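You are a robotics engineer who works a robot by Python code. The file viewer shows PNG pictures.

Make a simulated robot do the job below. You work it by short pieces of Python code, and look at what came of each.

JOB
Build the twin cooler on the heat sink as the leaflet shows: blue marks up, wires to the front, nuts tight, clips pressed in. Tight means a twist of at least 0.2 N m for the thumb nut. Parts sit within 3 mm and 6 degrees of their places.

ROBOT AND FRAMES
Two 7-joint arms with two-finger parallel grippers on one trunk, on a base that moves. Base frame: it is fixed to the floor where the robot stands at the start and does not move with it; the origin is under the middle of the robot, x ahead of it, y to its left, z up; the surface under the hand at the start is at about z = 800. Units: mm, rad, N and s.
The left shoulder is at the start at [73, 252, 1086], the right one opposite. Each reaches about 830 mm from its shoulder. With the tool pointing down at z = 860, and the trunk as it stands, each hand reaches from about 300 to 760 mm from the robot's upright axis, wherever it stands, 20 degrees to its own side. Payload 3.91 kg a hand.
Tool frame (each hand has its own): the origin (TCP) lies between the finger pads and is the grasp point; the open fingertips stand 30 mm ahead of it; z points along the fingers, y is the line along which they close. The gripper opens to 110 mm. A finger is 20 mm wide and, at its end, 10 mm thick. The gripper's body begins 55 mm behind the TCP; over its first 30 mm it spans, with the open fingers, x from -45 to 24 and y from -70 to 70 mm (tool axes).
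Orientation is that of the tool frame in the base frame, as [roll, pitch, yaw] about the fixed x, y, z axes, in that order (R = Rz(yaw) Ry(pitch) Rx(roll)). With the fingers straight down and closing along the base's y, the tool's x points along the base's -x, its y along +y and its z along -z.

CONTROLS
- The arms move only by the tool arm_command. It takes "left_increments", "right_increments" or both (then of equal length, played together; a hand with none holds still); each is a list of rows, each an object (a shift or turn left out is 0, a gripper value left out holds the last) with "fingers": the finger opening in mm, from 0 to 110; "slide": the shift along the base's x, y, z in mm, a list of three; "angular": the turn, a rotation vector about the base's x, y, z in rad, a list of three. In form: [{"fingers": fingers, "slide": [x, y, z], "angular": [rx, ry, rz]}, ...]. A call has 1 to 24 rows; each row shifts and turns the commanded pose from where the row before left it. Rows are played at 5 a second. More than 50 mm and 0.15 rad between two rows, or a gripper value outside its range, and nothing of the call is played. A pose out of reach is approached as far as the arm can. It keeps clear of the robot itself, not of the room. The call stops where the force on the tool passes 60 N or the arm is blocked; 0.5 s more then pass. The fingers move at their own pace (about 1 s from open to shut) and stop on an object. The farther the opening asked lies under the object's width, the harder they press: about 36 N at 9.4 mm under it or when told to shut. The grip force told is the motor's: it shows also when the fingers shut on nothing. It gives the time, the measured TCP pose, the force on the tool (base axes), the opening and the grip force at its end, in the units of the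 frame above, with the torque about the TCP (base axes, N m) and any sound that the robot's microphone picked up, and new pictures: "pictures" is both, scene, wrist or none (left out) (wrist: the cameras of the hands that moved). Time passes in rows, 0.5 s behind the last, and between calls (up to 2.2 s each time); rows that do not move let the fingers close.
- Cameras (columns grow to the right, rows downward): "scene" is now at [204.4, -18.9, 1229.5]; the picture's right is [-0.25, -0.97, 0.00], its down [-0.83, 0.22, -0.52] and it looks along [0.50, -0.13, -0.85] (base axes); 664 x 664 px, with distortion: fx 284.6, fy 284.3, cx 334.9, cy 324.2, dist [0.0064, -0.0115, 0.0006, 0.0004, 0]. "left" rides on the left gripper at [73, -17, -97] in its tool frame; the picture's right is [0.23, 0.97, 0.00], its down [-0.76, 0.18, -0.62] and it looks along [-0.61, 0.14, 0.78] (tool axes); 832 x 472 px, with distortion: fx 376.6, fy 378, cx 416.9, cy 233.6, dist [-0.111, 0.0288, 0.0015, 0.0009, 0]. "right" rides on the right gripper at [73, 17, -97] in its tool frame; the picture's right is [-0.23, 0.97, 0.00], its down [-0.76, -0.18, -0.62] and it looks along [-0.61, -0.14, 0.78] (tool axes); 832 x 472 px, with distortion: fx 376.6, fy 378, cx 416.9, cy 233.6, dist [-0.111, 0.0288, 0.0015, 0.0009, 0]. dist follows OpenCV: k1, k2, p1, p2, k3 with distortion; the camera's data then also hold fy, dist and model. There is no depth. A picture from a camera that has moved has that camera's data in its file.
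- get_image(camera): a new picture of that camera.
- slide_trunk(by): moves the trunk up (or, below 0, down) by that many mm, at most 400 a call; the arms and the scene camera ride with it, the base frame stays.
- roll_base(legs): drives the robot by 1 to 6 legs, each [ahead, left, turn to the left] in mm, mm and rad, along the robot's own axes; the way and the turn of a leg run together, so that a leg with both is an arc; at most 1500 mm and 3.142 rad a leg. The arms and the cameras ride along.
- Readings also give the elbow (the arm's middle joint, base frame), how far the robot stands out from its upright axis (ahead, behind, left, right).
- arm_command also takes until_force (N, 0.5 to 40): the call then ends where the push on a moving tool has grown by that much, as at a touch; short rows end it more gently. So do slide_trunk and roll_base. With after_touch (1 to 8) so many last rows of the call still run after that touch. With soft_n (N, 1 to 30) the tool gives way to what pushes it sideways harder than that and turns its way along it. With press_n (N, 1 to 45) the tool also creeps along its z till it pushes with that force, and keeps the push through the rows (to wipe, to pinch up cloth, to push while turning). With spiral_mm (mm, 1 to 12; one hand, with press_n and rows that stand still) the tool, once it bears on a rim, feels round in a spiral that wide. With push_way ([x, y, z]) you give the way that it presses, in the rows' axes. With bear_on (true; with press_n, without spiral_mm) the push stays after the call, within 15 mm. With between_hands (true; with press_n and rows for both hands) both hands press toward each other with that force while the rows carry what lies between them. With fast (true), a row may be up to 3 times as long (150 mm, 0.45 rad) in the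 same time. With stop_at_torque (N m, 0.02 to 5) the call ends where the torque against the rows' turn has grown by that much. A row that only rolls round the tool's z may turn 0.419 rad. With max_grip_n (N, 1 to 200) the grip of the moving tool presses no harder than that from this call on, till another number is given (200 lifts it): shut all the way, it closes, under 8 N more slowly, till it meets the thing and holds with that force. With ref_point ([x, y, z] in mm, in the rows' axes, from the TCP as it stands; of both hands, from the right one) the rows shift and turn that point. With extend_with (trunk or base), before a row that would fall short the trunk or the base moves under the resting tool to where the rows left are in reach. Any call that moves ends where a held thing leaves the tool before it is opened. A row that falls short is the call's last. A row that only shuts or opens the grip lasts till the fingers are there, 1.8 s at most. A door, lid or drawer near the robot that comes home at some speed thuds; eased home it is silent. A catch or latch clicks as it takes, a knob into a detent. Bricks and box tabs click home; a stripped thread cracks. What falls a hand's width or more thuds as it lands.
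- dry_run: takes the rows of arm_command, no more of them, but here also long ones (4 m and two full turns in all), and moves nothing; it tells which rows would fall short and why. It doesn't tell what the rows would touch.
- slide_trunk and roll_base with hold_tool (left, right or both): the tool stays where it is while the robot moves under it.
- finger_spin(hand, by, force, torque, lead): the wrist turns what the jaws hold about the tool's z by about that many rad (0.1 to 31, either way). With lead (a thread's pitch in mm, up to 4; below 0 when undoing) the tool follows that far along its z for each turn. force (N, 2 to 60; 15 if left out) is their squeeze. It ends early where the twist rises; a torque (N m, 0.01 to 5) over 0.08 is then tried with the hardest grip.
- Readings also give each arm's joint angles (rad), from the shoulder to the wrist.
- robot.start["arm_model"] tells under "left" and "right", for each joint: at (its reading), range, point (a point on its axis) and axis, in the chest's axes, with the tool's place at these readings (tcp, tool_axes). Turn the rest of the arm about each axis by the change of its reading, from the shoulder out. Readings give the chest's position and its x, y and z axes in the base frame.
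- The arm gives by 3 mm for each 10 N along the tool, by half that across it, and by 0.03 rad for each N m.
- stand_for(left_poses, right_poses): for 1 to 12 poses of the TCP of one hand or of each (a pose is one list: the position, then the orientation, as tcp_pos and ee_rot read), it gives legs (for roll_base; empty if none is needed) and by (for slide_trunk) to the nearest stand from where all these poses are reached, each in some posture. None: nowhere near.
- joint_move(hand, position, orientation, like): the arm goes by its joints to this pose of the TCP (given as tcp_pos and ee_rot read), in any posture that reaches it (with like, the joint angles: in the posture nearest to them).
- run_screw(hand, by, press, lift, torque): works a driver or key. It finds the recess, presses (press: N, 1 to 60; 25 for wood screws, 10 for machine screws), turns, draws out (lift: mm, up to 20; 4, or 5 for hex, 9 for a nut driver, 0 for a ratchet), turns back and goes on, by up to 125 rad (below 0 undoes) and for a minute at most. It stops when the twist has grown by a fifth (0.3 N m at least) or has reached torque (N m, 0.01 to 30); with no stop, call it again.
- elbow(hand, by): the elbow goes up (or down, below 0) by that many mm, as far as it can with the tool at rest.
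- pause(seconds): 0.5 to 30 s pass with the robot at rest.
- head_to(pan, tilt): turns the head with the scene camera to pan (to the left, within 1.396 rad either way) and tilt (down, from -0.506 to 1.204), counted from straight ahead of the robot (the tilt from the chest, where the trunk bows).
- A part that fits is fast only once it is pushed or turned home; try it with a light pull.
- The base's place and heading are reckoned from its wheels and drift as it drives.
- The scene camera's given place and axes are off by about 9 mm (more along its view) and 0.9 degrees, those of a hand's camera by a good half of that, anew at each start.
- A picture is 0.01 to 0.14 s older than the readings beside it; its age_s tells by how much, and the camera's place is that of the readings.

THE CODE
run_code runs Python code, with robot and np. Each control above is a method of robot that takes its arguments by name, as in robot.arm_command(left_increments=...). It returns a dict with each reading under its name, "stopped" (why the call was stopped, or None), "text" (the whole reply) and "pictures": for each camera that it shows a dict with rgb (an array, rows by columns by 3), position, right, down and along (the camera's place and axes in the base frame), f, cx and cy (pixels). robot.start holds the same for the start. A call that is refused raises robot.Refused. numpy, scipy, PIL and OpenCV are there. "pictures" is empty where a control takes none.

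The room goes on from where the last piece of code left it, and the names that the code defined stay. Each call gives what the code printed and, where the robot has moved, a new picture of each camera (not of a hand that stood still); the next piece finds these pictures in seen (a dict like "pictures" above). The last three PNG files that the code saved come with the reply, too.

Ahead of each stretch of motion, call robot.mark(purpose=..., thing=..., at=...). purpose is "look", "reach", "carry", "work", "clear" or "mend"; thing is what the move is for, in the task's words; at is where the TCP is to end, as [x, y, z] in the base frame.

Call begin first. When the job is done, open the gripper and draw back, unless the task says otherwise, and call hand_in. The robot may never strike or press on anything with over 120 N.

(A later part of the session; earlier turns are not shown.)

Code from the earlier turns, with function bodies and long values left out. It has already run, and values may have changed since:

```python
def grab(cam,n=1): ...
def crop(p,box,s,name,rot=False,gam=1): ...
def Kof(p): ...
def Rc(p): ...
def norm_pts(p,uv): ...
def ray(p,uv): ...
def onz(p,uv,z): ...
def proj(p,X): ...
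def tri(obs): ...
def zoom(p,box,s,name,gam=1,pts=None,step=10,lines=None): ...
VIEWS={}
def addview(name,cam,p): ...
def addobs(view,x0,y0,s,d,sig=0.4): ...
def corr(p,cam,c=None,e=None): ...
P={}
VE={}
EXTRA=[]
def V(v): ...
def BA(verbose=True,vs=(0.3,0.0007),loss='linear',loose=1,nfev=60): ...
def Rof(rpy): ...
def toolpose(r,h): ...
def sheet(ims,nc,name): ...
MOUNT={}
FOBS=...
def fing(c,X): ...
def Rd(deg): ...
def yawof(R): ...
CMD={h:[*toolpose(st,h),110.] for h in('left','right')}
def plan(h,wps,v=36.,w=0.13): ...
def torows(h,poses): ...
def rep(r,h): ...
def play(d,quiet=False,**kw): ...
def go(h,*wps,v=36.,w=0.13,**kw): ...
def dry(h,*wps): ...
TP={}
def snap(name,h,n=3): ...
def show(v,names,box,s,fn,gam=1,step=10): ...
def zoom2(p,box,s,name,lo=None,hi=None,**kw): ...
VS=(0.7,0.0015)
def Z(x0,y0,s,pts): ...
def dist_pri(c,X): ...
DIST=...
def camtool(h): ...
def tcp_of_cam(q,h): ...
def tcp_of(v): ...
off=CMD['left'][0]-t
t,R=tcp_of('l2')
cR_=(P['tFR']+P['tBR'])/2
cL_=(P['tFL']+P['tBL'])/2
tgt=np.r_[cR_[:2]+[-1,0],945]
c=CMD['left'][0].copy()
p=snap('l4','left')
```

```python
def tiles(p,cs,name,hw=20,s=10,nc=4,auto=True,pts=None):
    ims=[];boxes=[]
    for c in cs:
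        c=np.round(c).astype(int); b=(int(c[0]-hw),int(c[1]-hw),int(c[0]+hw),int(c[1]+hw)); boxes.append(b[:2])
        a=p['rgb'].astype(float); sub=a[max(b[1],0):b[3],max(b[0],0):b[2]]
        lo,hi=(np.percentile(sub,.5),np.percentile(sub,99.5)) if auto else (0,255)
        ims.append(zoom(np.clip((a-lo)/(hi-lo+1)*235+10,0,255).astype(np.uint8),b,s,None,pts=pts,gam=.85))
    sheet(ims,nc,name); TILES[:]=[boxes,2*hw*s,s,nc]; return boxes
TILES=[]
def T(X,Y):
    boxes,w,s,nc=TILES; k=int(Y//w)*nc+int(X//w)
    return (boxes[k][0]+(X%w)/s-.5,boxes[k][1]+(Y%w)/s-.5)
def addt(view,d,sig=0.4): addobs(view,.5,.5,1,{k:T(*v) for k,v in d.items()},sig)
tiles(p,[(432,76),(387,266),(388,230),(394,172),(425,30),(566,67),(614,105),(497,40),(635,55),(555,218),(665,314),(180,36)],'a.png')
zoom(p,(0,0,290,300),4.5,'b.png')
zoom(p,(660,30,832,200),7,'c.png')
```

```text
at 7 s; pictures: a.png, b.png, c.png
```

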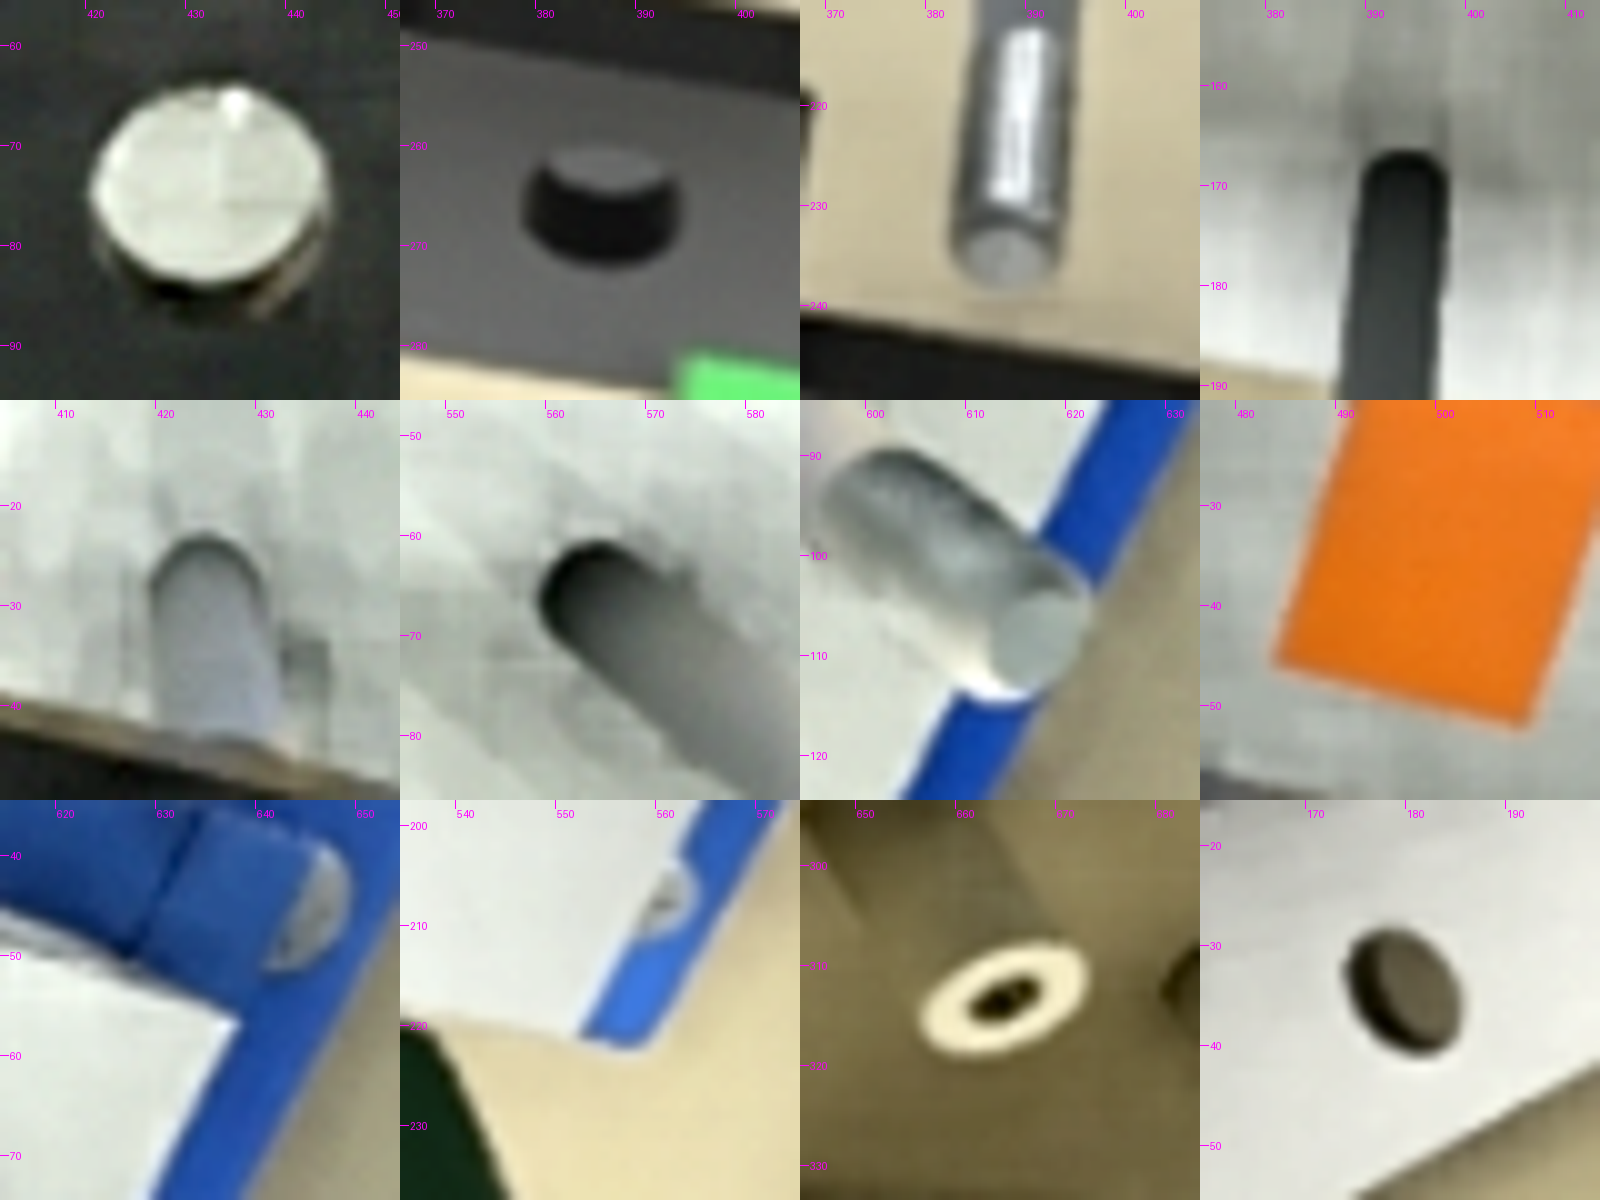

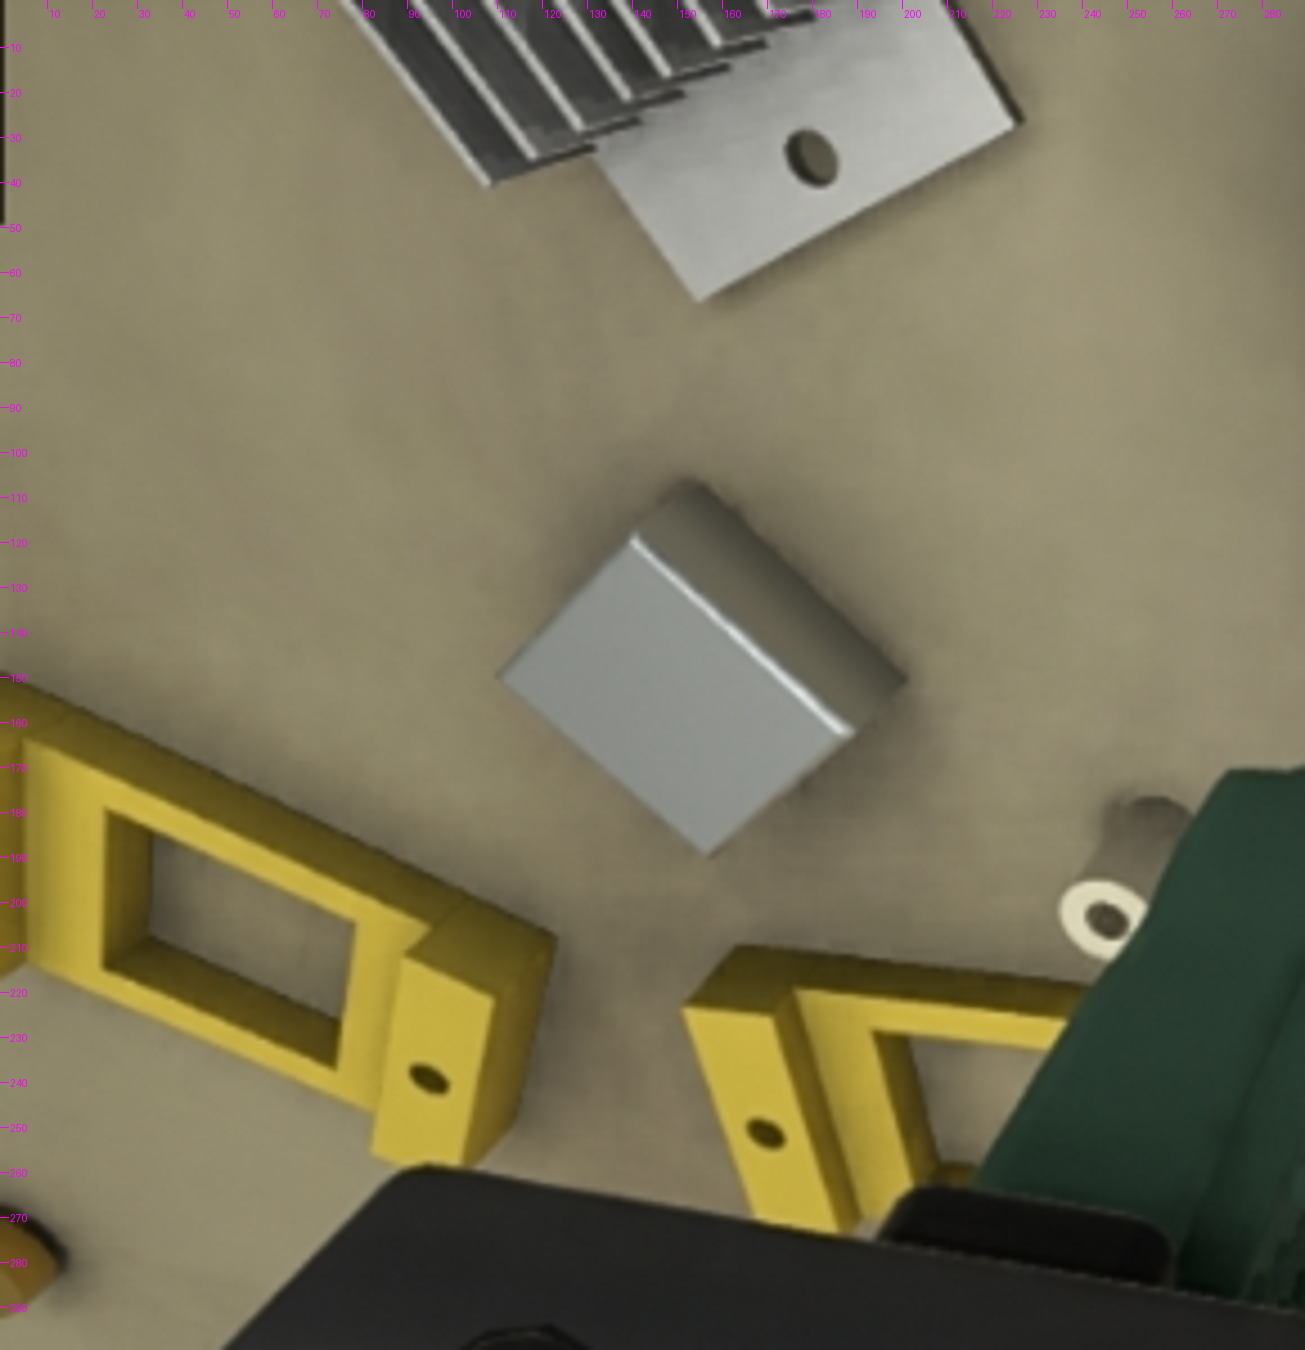

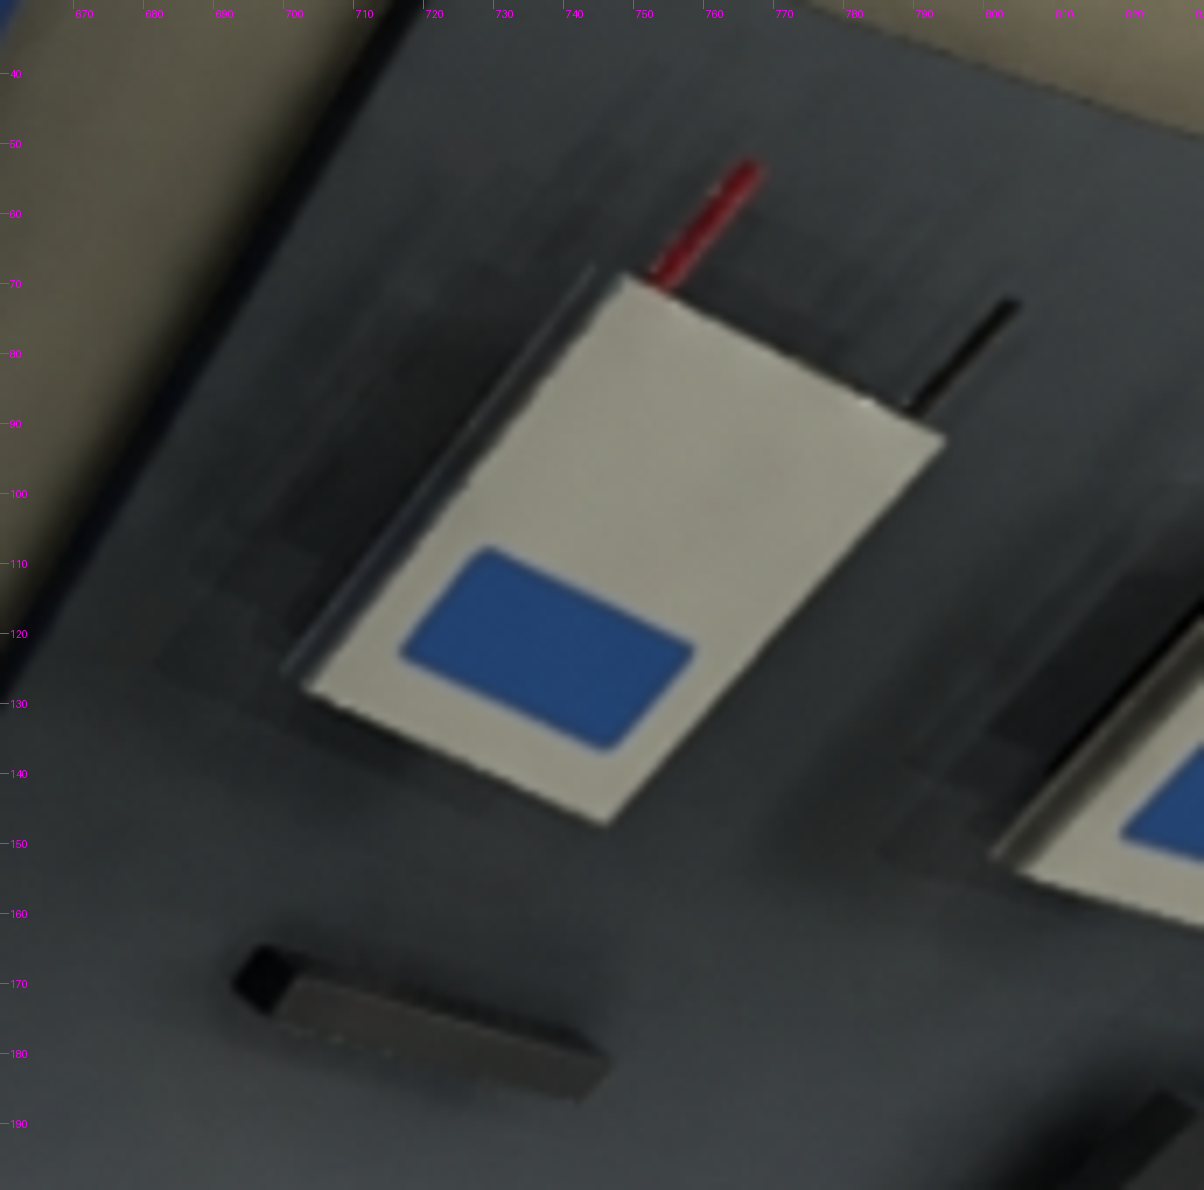

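```python
addt('l4',dict(tBR=(1006,256),bBR=(1406,186),bFR=(205,590),bFL=(595,595),tFL=(1037,638),oR=(1272,661),oL=(1529,730),pFL=(243,1021),pBL=(580,1037),sB=(1005,1000),F1b=(1404,992)))
hf,hb=T(212,202),T(603,208)
addobs('l4',0,0,4.5,dict(F1c1=(699,302),F1c2=(1016,124),Y2l=(429,1079),Y1r=(766,1134),sC=(1106,920)))
addobs('l4',0,0,4.5,dict(B1a=(708,857),B1b=(498,677),B1c=(636,538),B1d=(848,736)),.7)
addobs('l4',660,30,7,dict(M1fr=(626,274),M1fl=(947,438),M1bl=(606,826),M1br=(301,687),M2br=(1013,872)))
DIST+=[('tFL','tFR',76),('tBL','tBR',76),('tFL','tBR',np.hypot(76,82)),('tFR','tBL',np.hypot(76,82))]
BA(verbose=['tFL','tBL','tFR','tBR','bFL','pFL','pBL','pFR','pBR','K2b','K2f','mBR','F1f','M1bl','M1br','M1fr','M1fl'],vs=VS)
t,R=tcp_of('l4'); print(t,yawof(R),np.degrees(R[:2,2]),CMD['left'][0],VE['l4'])
def two_holes(h,uf,ub,d=82.,dz=0.):
    """both holes in the tool frame, level part, given spacing"""
    m=camtool(h); from scipy.optimize import brentq
    z=brentq(lambda z:np.linalg.norm(onz(m,uf,z)-onz(m,ub,z+dz))-d,-20,70)
    return onz(m,uf,z),onz(m,ub,z+dz)
a,b=two_holes('left',hf,hb);print(a,b)
m=camtool('left');print(onz(m,hf,24.4),onz(m,hb,24.5))
for x,n in((a,'tFR'),(b,'tBR')): print(n,P[n]-(t+R@x))
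```

```text
nfev 4 rms 0.22821557896608008 big: [('s0', 'scFL', array([0.1, 1.2]))]
scene [ 8.6   2.54 -5.1 ] [0.32 1.19 0.5 ] sd [1.11 1.17 0.94] [0.14 0.12 0.12]
left [4.46 2.35 4.89] [ 0.31 -0.33  0.26] sd [0.31 0.33 0.51] [0.11 0.1  0.09]
right [ 2.36 -5.69 -3.53] [-0.32  0.43 -0.15] sd [0.47 0.46 0.67] [0.13 0.13 0.11]
tFL [381.25  -7.06 897.18] [0.46 0.44 0.61]
tBL [462.84 -13.96 897.14] [0.48 0.44 0.61]
tFR [374.89 -82.86 897.18] [0.49 0.44 0.62]
tBR [456.62 -89.58 897.18] [0.51 0.43 0.61]
bFL [381.3   -7.09 833.59] [0.47 0.44 0.66]
pFL [369.6   30.33 833.59] [0.49 0.5  0.66]
pBL [480.23  21.54 833.57] [0.5  0.43 0.66]
pFR [ 357.26 -118.74  833.59] [0.58 0.52 0.66]
pBR [ 467.23 -127.64  833.59] [1.01 0.84 0.66]
K2b [522.68 258.09 815.58] [0.69 0.59 0.73]
K2f [440.95 264.93 815.58] [0.66 0.6  0.73]
mBR [528.52  77.97 802.26] [0.7  0.51 1.03]
F1f [ 327.04 -265.72  801.27] [0.71 0.61 0.81]
M1bl [412.11 144.99 815.98] [0.63 0.63 0.79]
M1br [404.83 104.73 815.99] [0.59 0.58 0.79]
M1fr [365.31 112.24 815.98] [0.56 0.6  0.79]
M1fl [372.48 151.71 815.99] [0.6  0.64 0.79]
[414.18 -85.32 943.39] -4.74026426825811 [0.18 0.13] [414.63 -86.49 945.  ] [-0.48 -0.6   0.63  0.    0.    0.  ]
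[39.38  0.07 25.  ] [-42.62   0.06  25.  ]
[39.54  0.01 24.4 ] [-42.14   0.01  24.5 ]
tFR [ -0.13  -0.92 -21.09]
tBR [ -0.12  -0.85 -21.34]
at 7 s; pictures: none, as the robot has not moved
```

```python
c=CMD['left'][0].copy(); xy=c[:2]+[-.12,-.88]
r=go('left',([*xy,934],),([*xy,866.2],),v=10,until_force=6)
p=snap('l5','left')
zoom(p,(230,0,700,320),3.3,'a.png',gam=.7,step=20)
```

```text
[10.5] left pos [413.3 -87.5 866.4] cmd-err [-1.21 -0.13  0.2 ] yaw -4.96 tilt [0.01 0.15] F [-0.7, 0.2, 1.8] T [-0.07, -0.02, -0.01] w 55.3 gf 16.9 stop: None
    ["left joints allow a turn about the tool's z of: [1.396, -4.538]"]
l5 mount [ 73.53 -16.47 -96.84] [ 0.04 -0.09 -0.13]
at 11 s; pictures: scene, left, a.png
```

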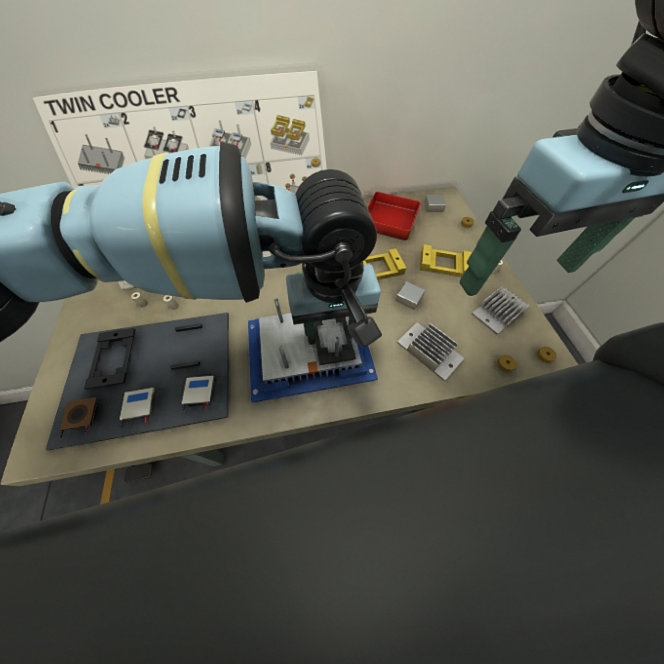

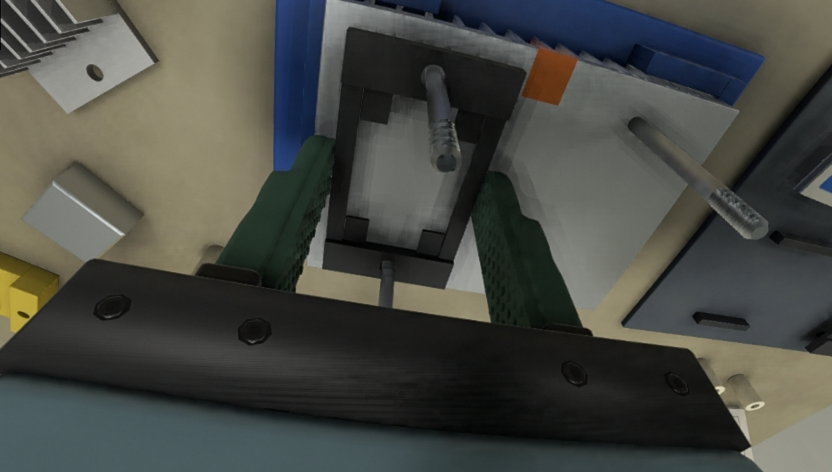

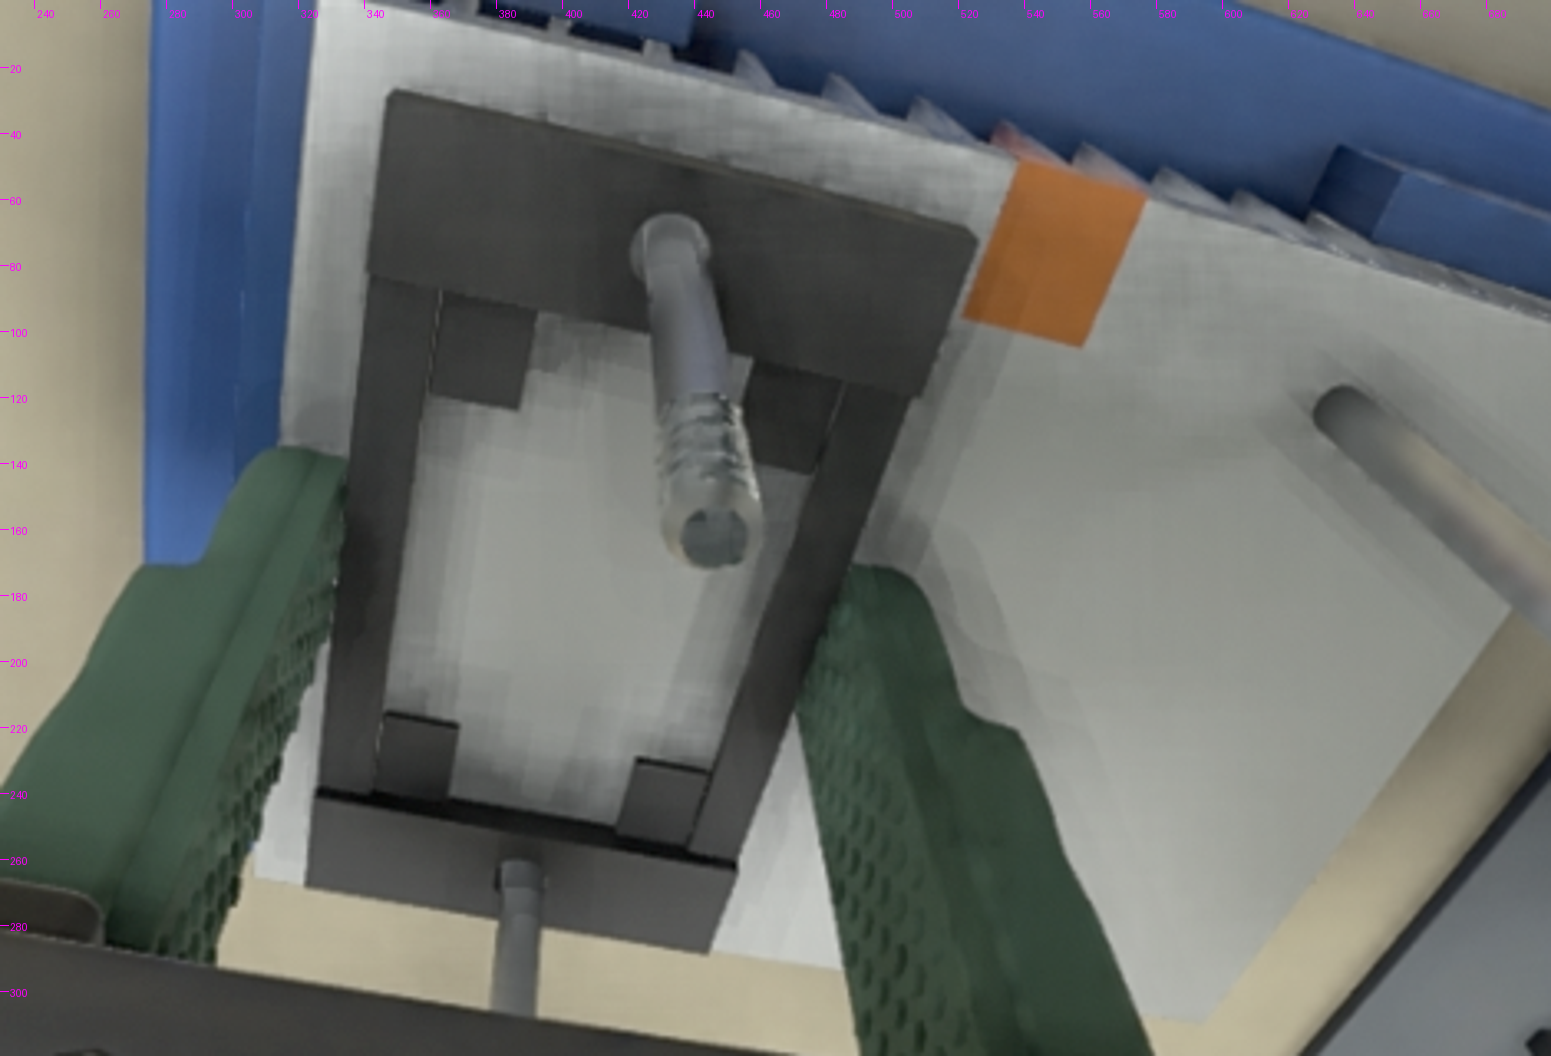

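```python
tiles(p,[(446,163),(756,226),(638,125),(521,96),(558,104),(738,110),(596,308),(307,265)],'b.png')
robot.mark(purpose='clear',thing='black frame',at=[414.5,-87.4,945])
r=go('left',(None,None,68))
c=CMD['left'][0].copy()
k=(P['K2b']+P['K2f'])/2; tgt=np.r_[k[:2]+[.3,0],840.0]
robot.mark(purpose='reach',thing='second black frame',at=tgt.tolist())
r=go('left',([c[0],c[1],925],),([c[0]+8,c[1]+25,950],),([455,100,950],),(tgt+[-4,-15,75],Rd(-4.8)),(tgt+[0,0,35],),(tgt,))
p=snap('l6','left')
show('l6',['K2b','K2f'],(230,0,600,320),4,'a.png',gam=.55,step=20)
```

```text
[11.1] left pos [413.2 -87.5 866.4] cmd-err [-1.31 -0.13  0.2 ] yaw -4.96 tilt [0.   0.03] F [-0.3, 0.1, 0.3] T [-0.02, 0.02, -0.02] w 68.3 gf 0.3 stop: None
    ["left joints allow a turn about the tool's z of: [1.396, -4.538]"]
[14.5] left pos [482.3 262.  838.7] cmd-err [ 0.18  0.49 -1.3 ] yaw -4.96 tilt [0.   0.03] F [-0.4, -0.3, -0.5] T [0.01, -0.02, 0.01] w 68.3 gf 0.0 stop: None
    ["left joints allow a turn about the tool's z of: [0.698, -5.236]"]
l6 mount [ 73.04 -16.52 -98.41] [-0.14 -0.19 -0.17]
at 15 s; pictures: scene, left, b.png, a.png
```

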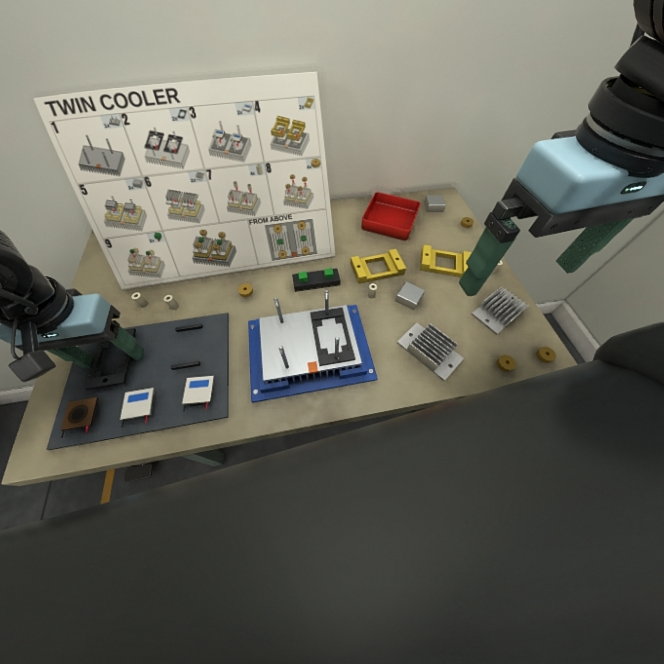

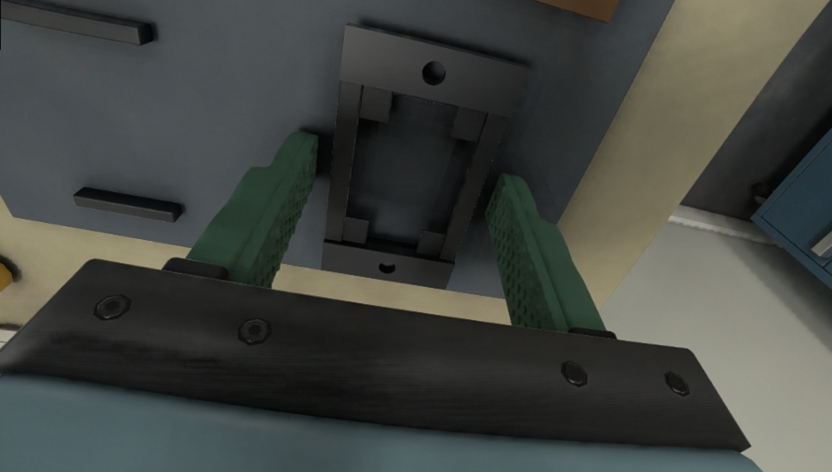

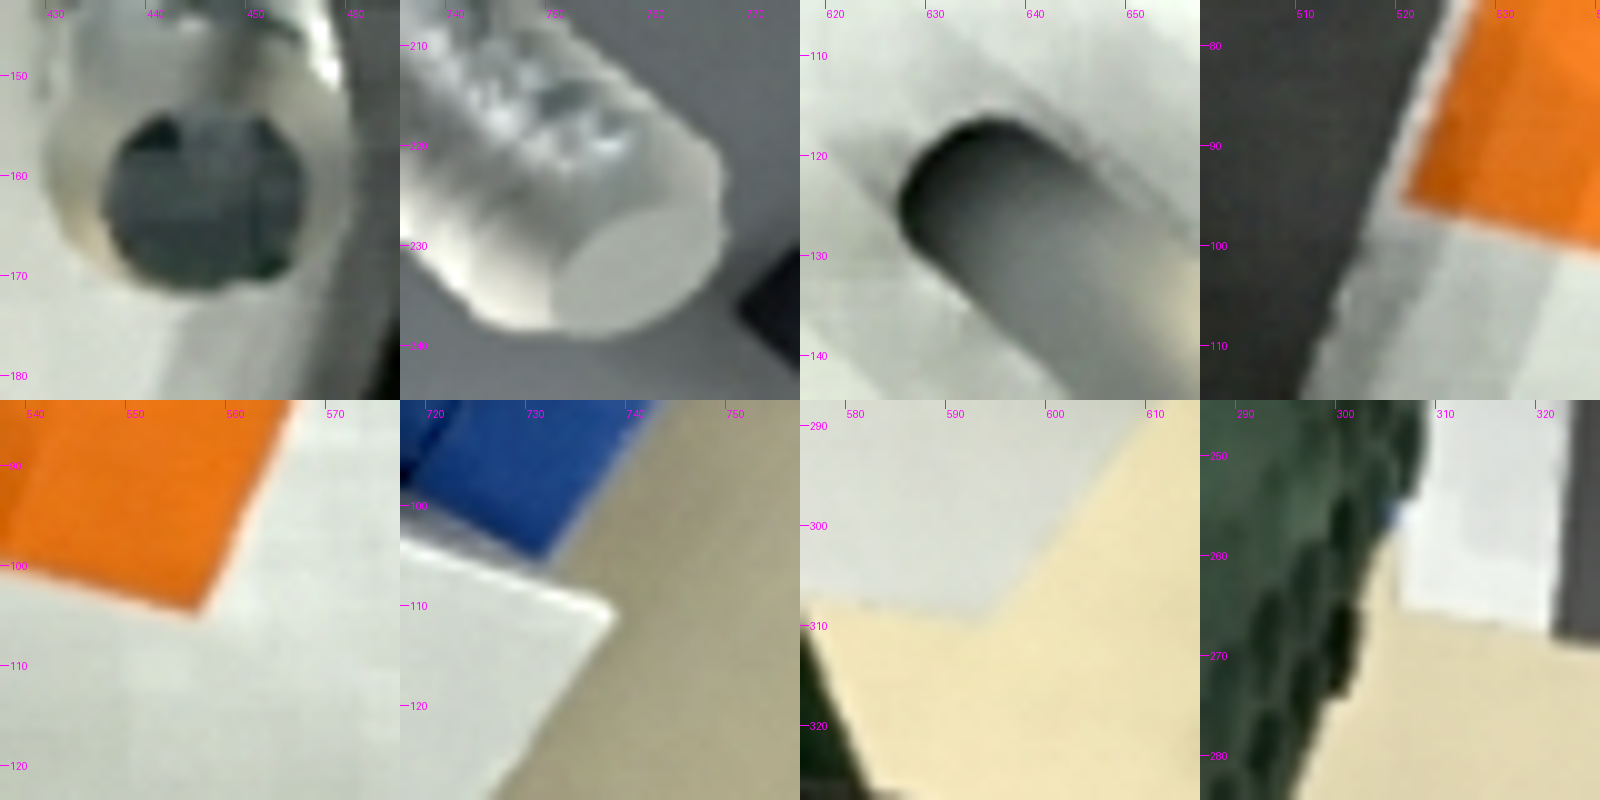

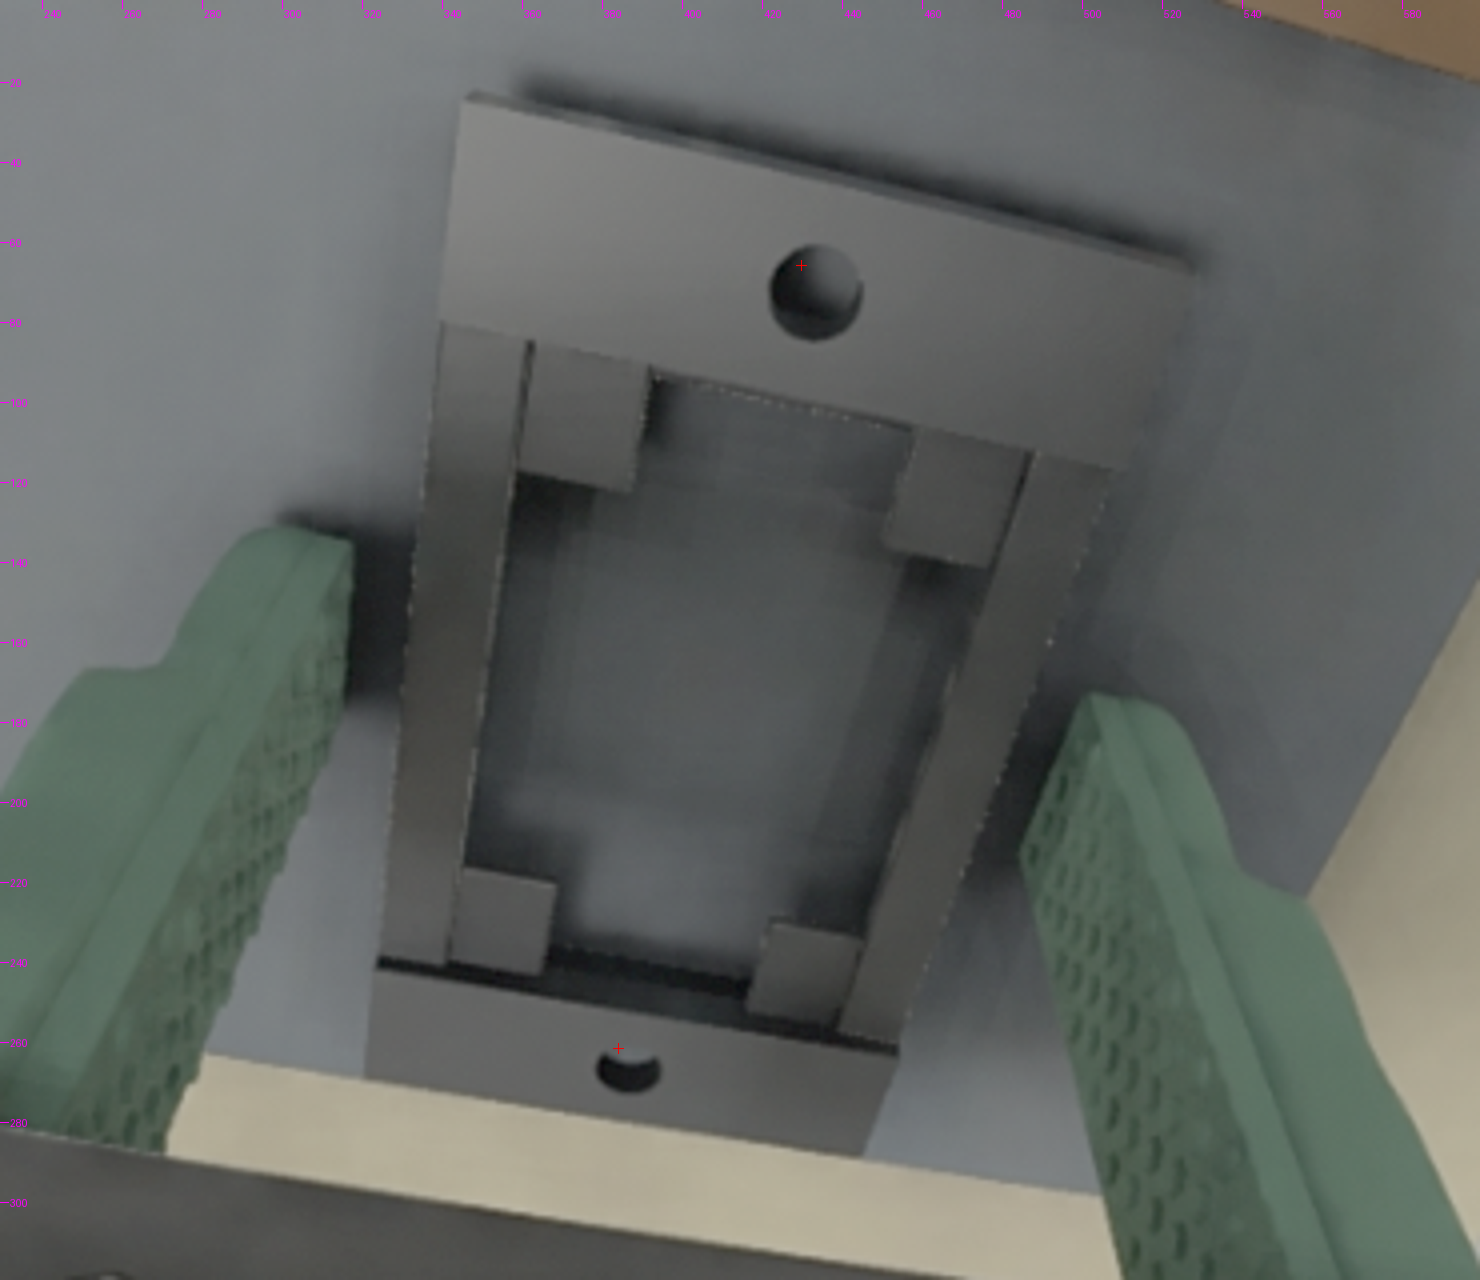

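```python
addt('l5',dict(tFR=(206,202),tFL=(640,270),oR=(1401,205),oL=(200,616),pFL=(622,610),pBL=(982,630),pBR=(1401,606)),.5)
addobs('l6',230,0,4,dict(K2f=(816,292),K2b=(629,1069)))
r=go('left',(None,None,50),max_grip_n=20)
d=(P['tFL']+P['tBL'])/2-(P['tFR']+P['tBR'])/2
tgt=np.r_[np.array([414.5,-87.4])+d[:2]+[.4,0],942]
robot.mark(purpose='carry',thing='second black frame',at=[*tgt[:2],866])
c=CMD['left'][0].copy()
r=go('left',(c+[0,0,30],),(c+[-8,-20,80],),([450,110,946],),(tgt,Rd(-4.75)))
p=snap('l7','left')
q=V('l7'); nm=['tBL','bBL','bFL','tFR','bFR','oR','oL','pFL','pBL','tBR']
print(proj(q,[P[n] for n in nm]))
tiles(p,[(433,73),(387,266)]+list(proj(q,[P[n] for n in nm])),'a.png')
```

```text
[15.7] left pos [482.2 261.9 838.7] cmd-err [ 0.08  0.39 -1.3 ] yaw -4.96 tilt [0.   0.03] F [-0.1, -0.4, -0.6] T [0.02, 0.01, -0.02] w 55.3 gf 17.7 stop: None
    ["left joints allow a turn about the tool's z of: [0.698, -5.236]"]
[18.4] left pos [420.2 -12.  940.7] cmd-err [-0.99 -0.31 -1.3 ] yaw -4.96 tilt [0.01 0.15] F [-0.2, 0.8, -0.7] T [0.02, 0.0, -0.01] w 55.3 gf 18.1 stop: None
    ["left joints allow a turn about the tool's z of: [1.396, -5.061]"]
l7 mount [ 74.23 -16.53 -98.94] [ 0.05 -0.09 -0.18]
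[[391.05 238.25]
 [396.71 172.87]
 [428.33  31.75]
 [216.78  18.12]
 [274.44  -2.  ]
 [337.78  13.5 ]
 [365.95  19.6 ]
 [507.47  18.88]
 [448.42 202.98]
 [230.82 210.51]]
at 18 s; pictures: scene, left, a.png
```

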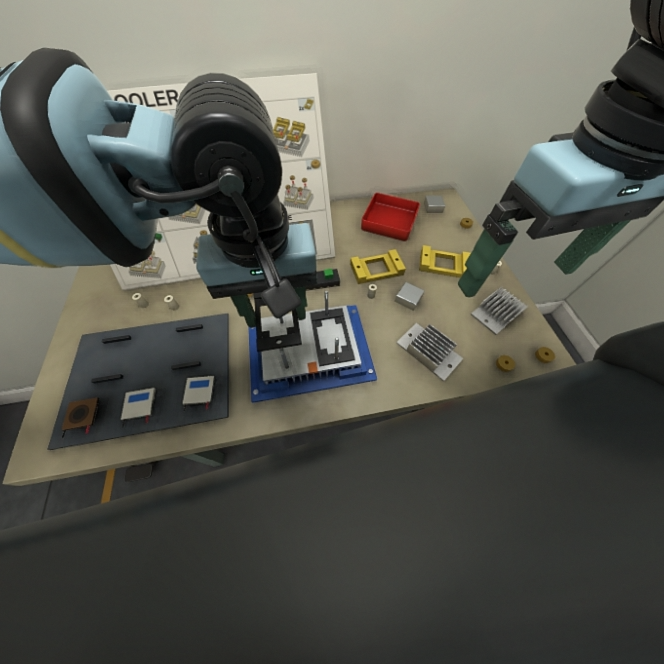

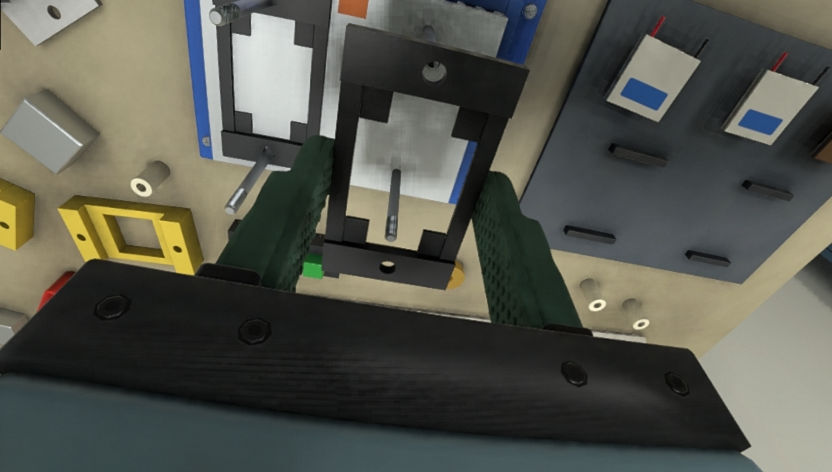

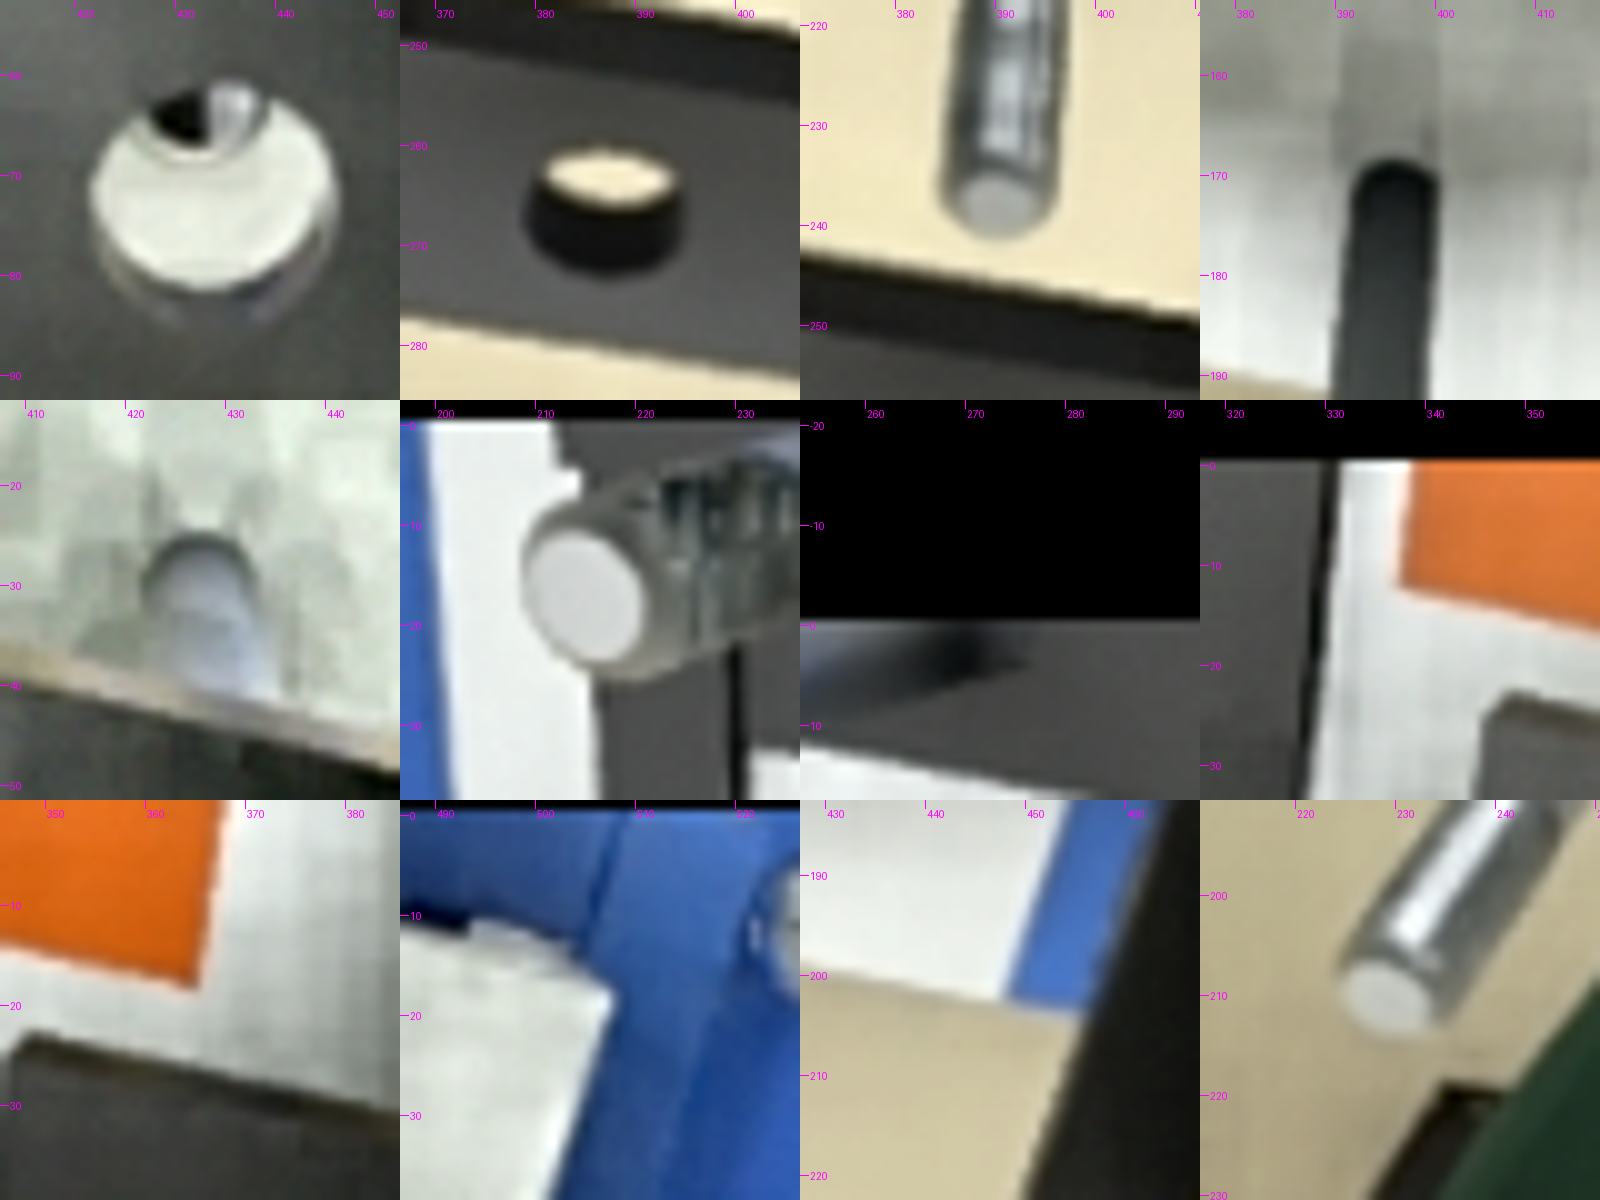

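```python
addt('l7',dict(tBL=(997,204),bBL=(1395,196),bFL=(200,585),tFR=(585,596),oR=(1398,588),oL=(199,990),pFL=(616,992),pBL=(1003,999),tBR=(1388,996)))
hf,hb=T(215,203),T(605,214)
VS=(0.9,0.0015)
BA(verbose=['tFL','tBL','tFR','tBR','bFL'],vs=VS)
t,R=tcp_of('l7'); print(t,yawof(R),np.degrees(R[:2,2]),CMD['left'][0],VE['l7'])
a,b=two_holes('left',hf,hb);print(a,b)
for x,n in((a,'tFL'),(b,'tBL')): print(n,P[n]-(t+R@x))
for v in('l1','l2','l4','l5','l6','l7'):
    t,R=tcp_of(v);print(v,t,TP[v][0],yawof(R),np.degrees(R[:2,2]))
zoom(p,(590,0,832,180),6,'a.png')
```

```text
nfev 4 rms 0.23378698811069573 big: [('s0', 'scFL', array([0.1, 1.2]))]
scene [ 8.33  2.34 -5.43] [0.3  1.2  0.55] sd [1.22 1.28 1.1 ] [0.14 0.12 0.12]
left [4.34 2.27 4.97] [ 0.28 -0.3   0.32] sd [0.28 0.29 0.51] [0.09 0.09 0.09]
right [ 2.48 -5.59 -3.69] [-0.28  0.38 -0.13] sd [0.47 0.46 0.68] [0.13 0.12 0.11]
tFL [381.33  -6.98 897.28] [0.45 0.42 0.59]
tBL [462.99 -13.98 897.23] [0.46 0.41 0.59]
tFR [375.02 -82.71 897.29] [0.47 0.42 0.59]
tBR [456.69 -89.61 897.26] [0.49 0.41 0.59]
bFL [381.35  -7.01 833.38] [0.45 0.42 0.63]
[420.13 -10.94 942.15] -4.777190535881749 [0.14 0.08] [421.19 -11.69 942.  ] [ 0.44  0.4  -0.34 -0.   -0.    0.  ]
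[40.74  0.07 23.22] [-41.26  -0.01  23.22]
tFL [  1.73   0.46 -21.56]
tBL [  1.69   0.38 -21.79]
l1 [470.47 144.   929.55] [471.7 143.5 929.6] -4.811664741464524 [0.2  0.12]
l2 [477.42 142.78 840.23] [477.2 143.3 839.5] -4.817540934288482 [0.15 0.09]
l4 [414.14 -85.32 943.59] [414.6 -85.8 944.7] -4.756380296998247 [0.16 0.1 ]
l5 [413.63 -86.63 865.95] [413.3 -87.5 866.4] -4.784028250033877 [0.1  0.18]
l6 [481.96 261.98 838.99] [482.3 262.  838.7] -4.798837596317005 [0.16 0.14]
l7 [420.13 -10.94 942.15] [420.2 -12.  940.7] -4.777190535881749 [0.14 0.08]
at 18 s; pictures: a.png
```

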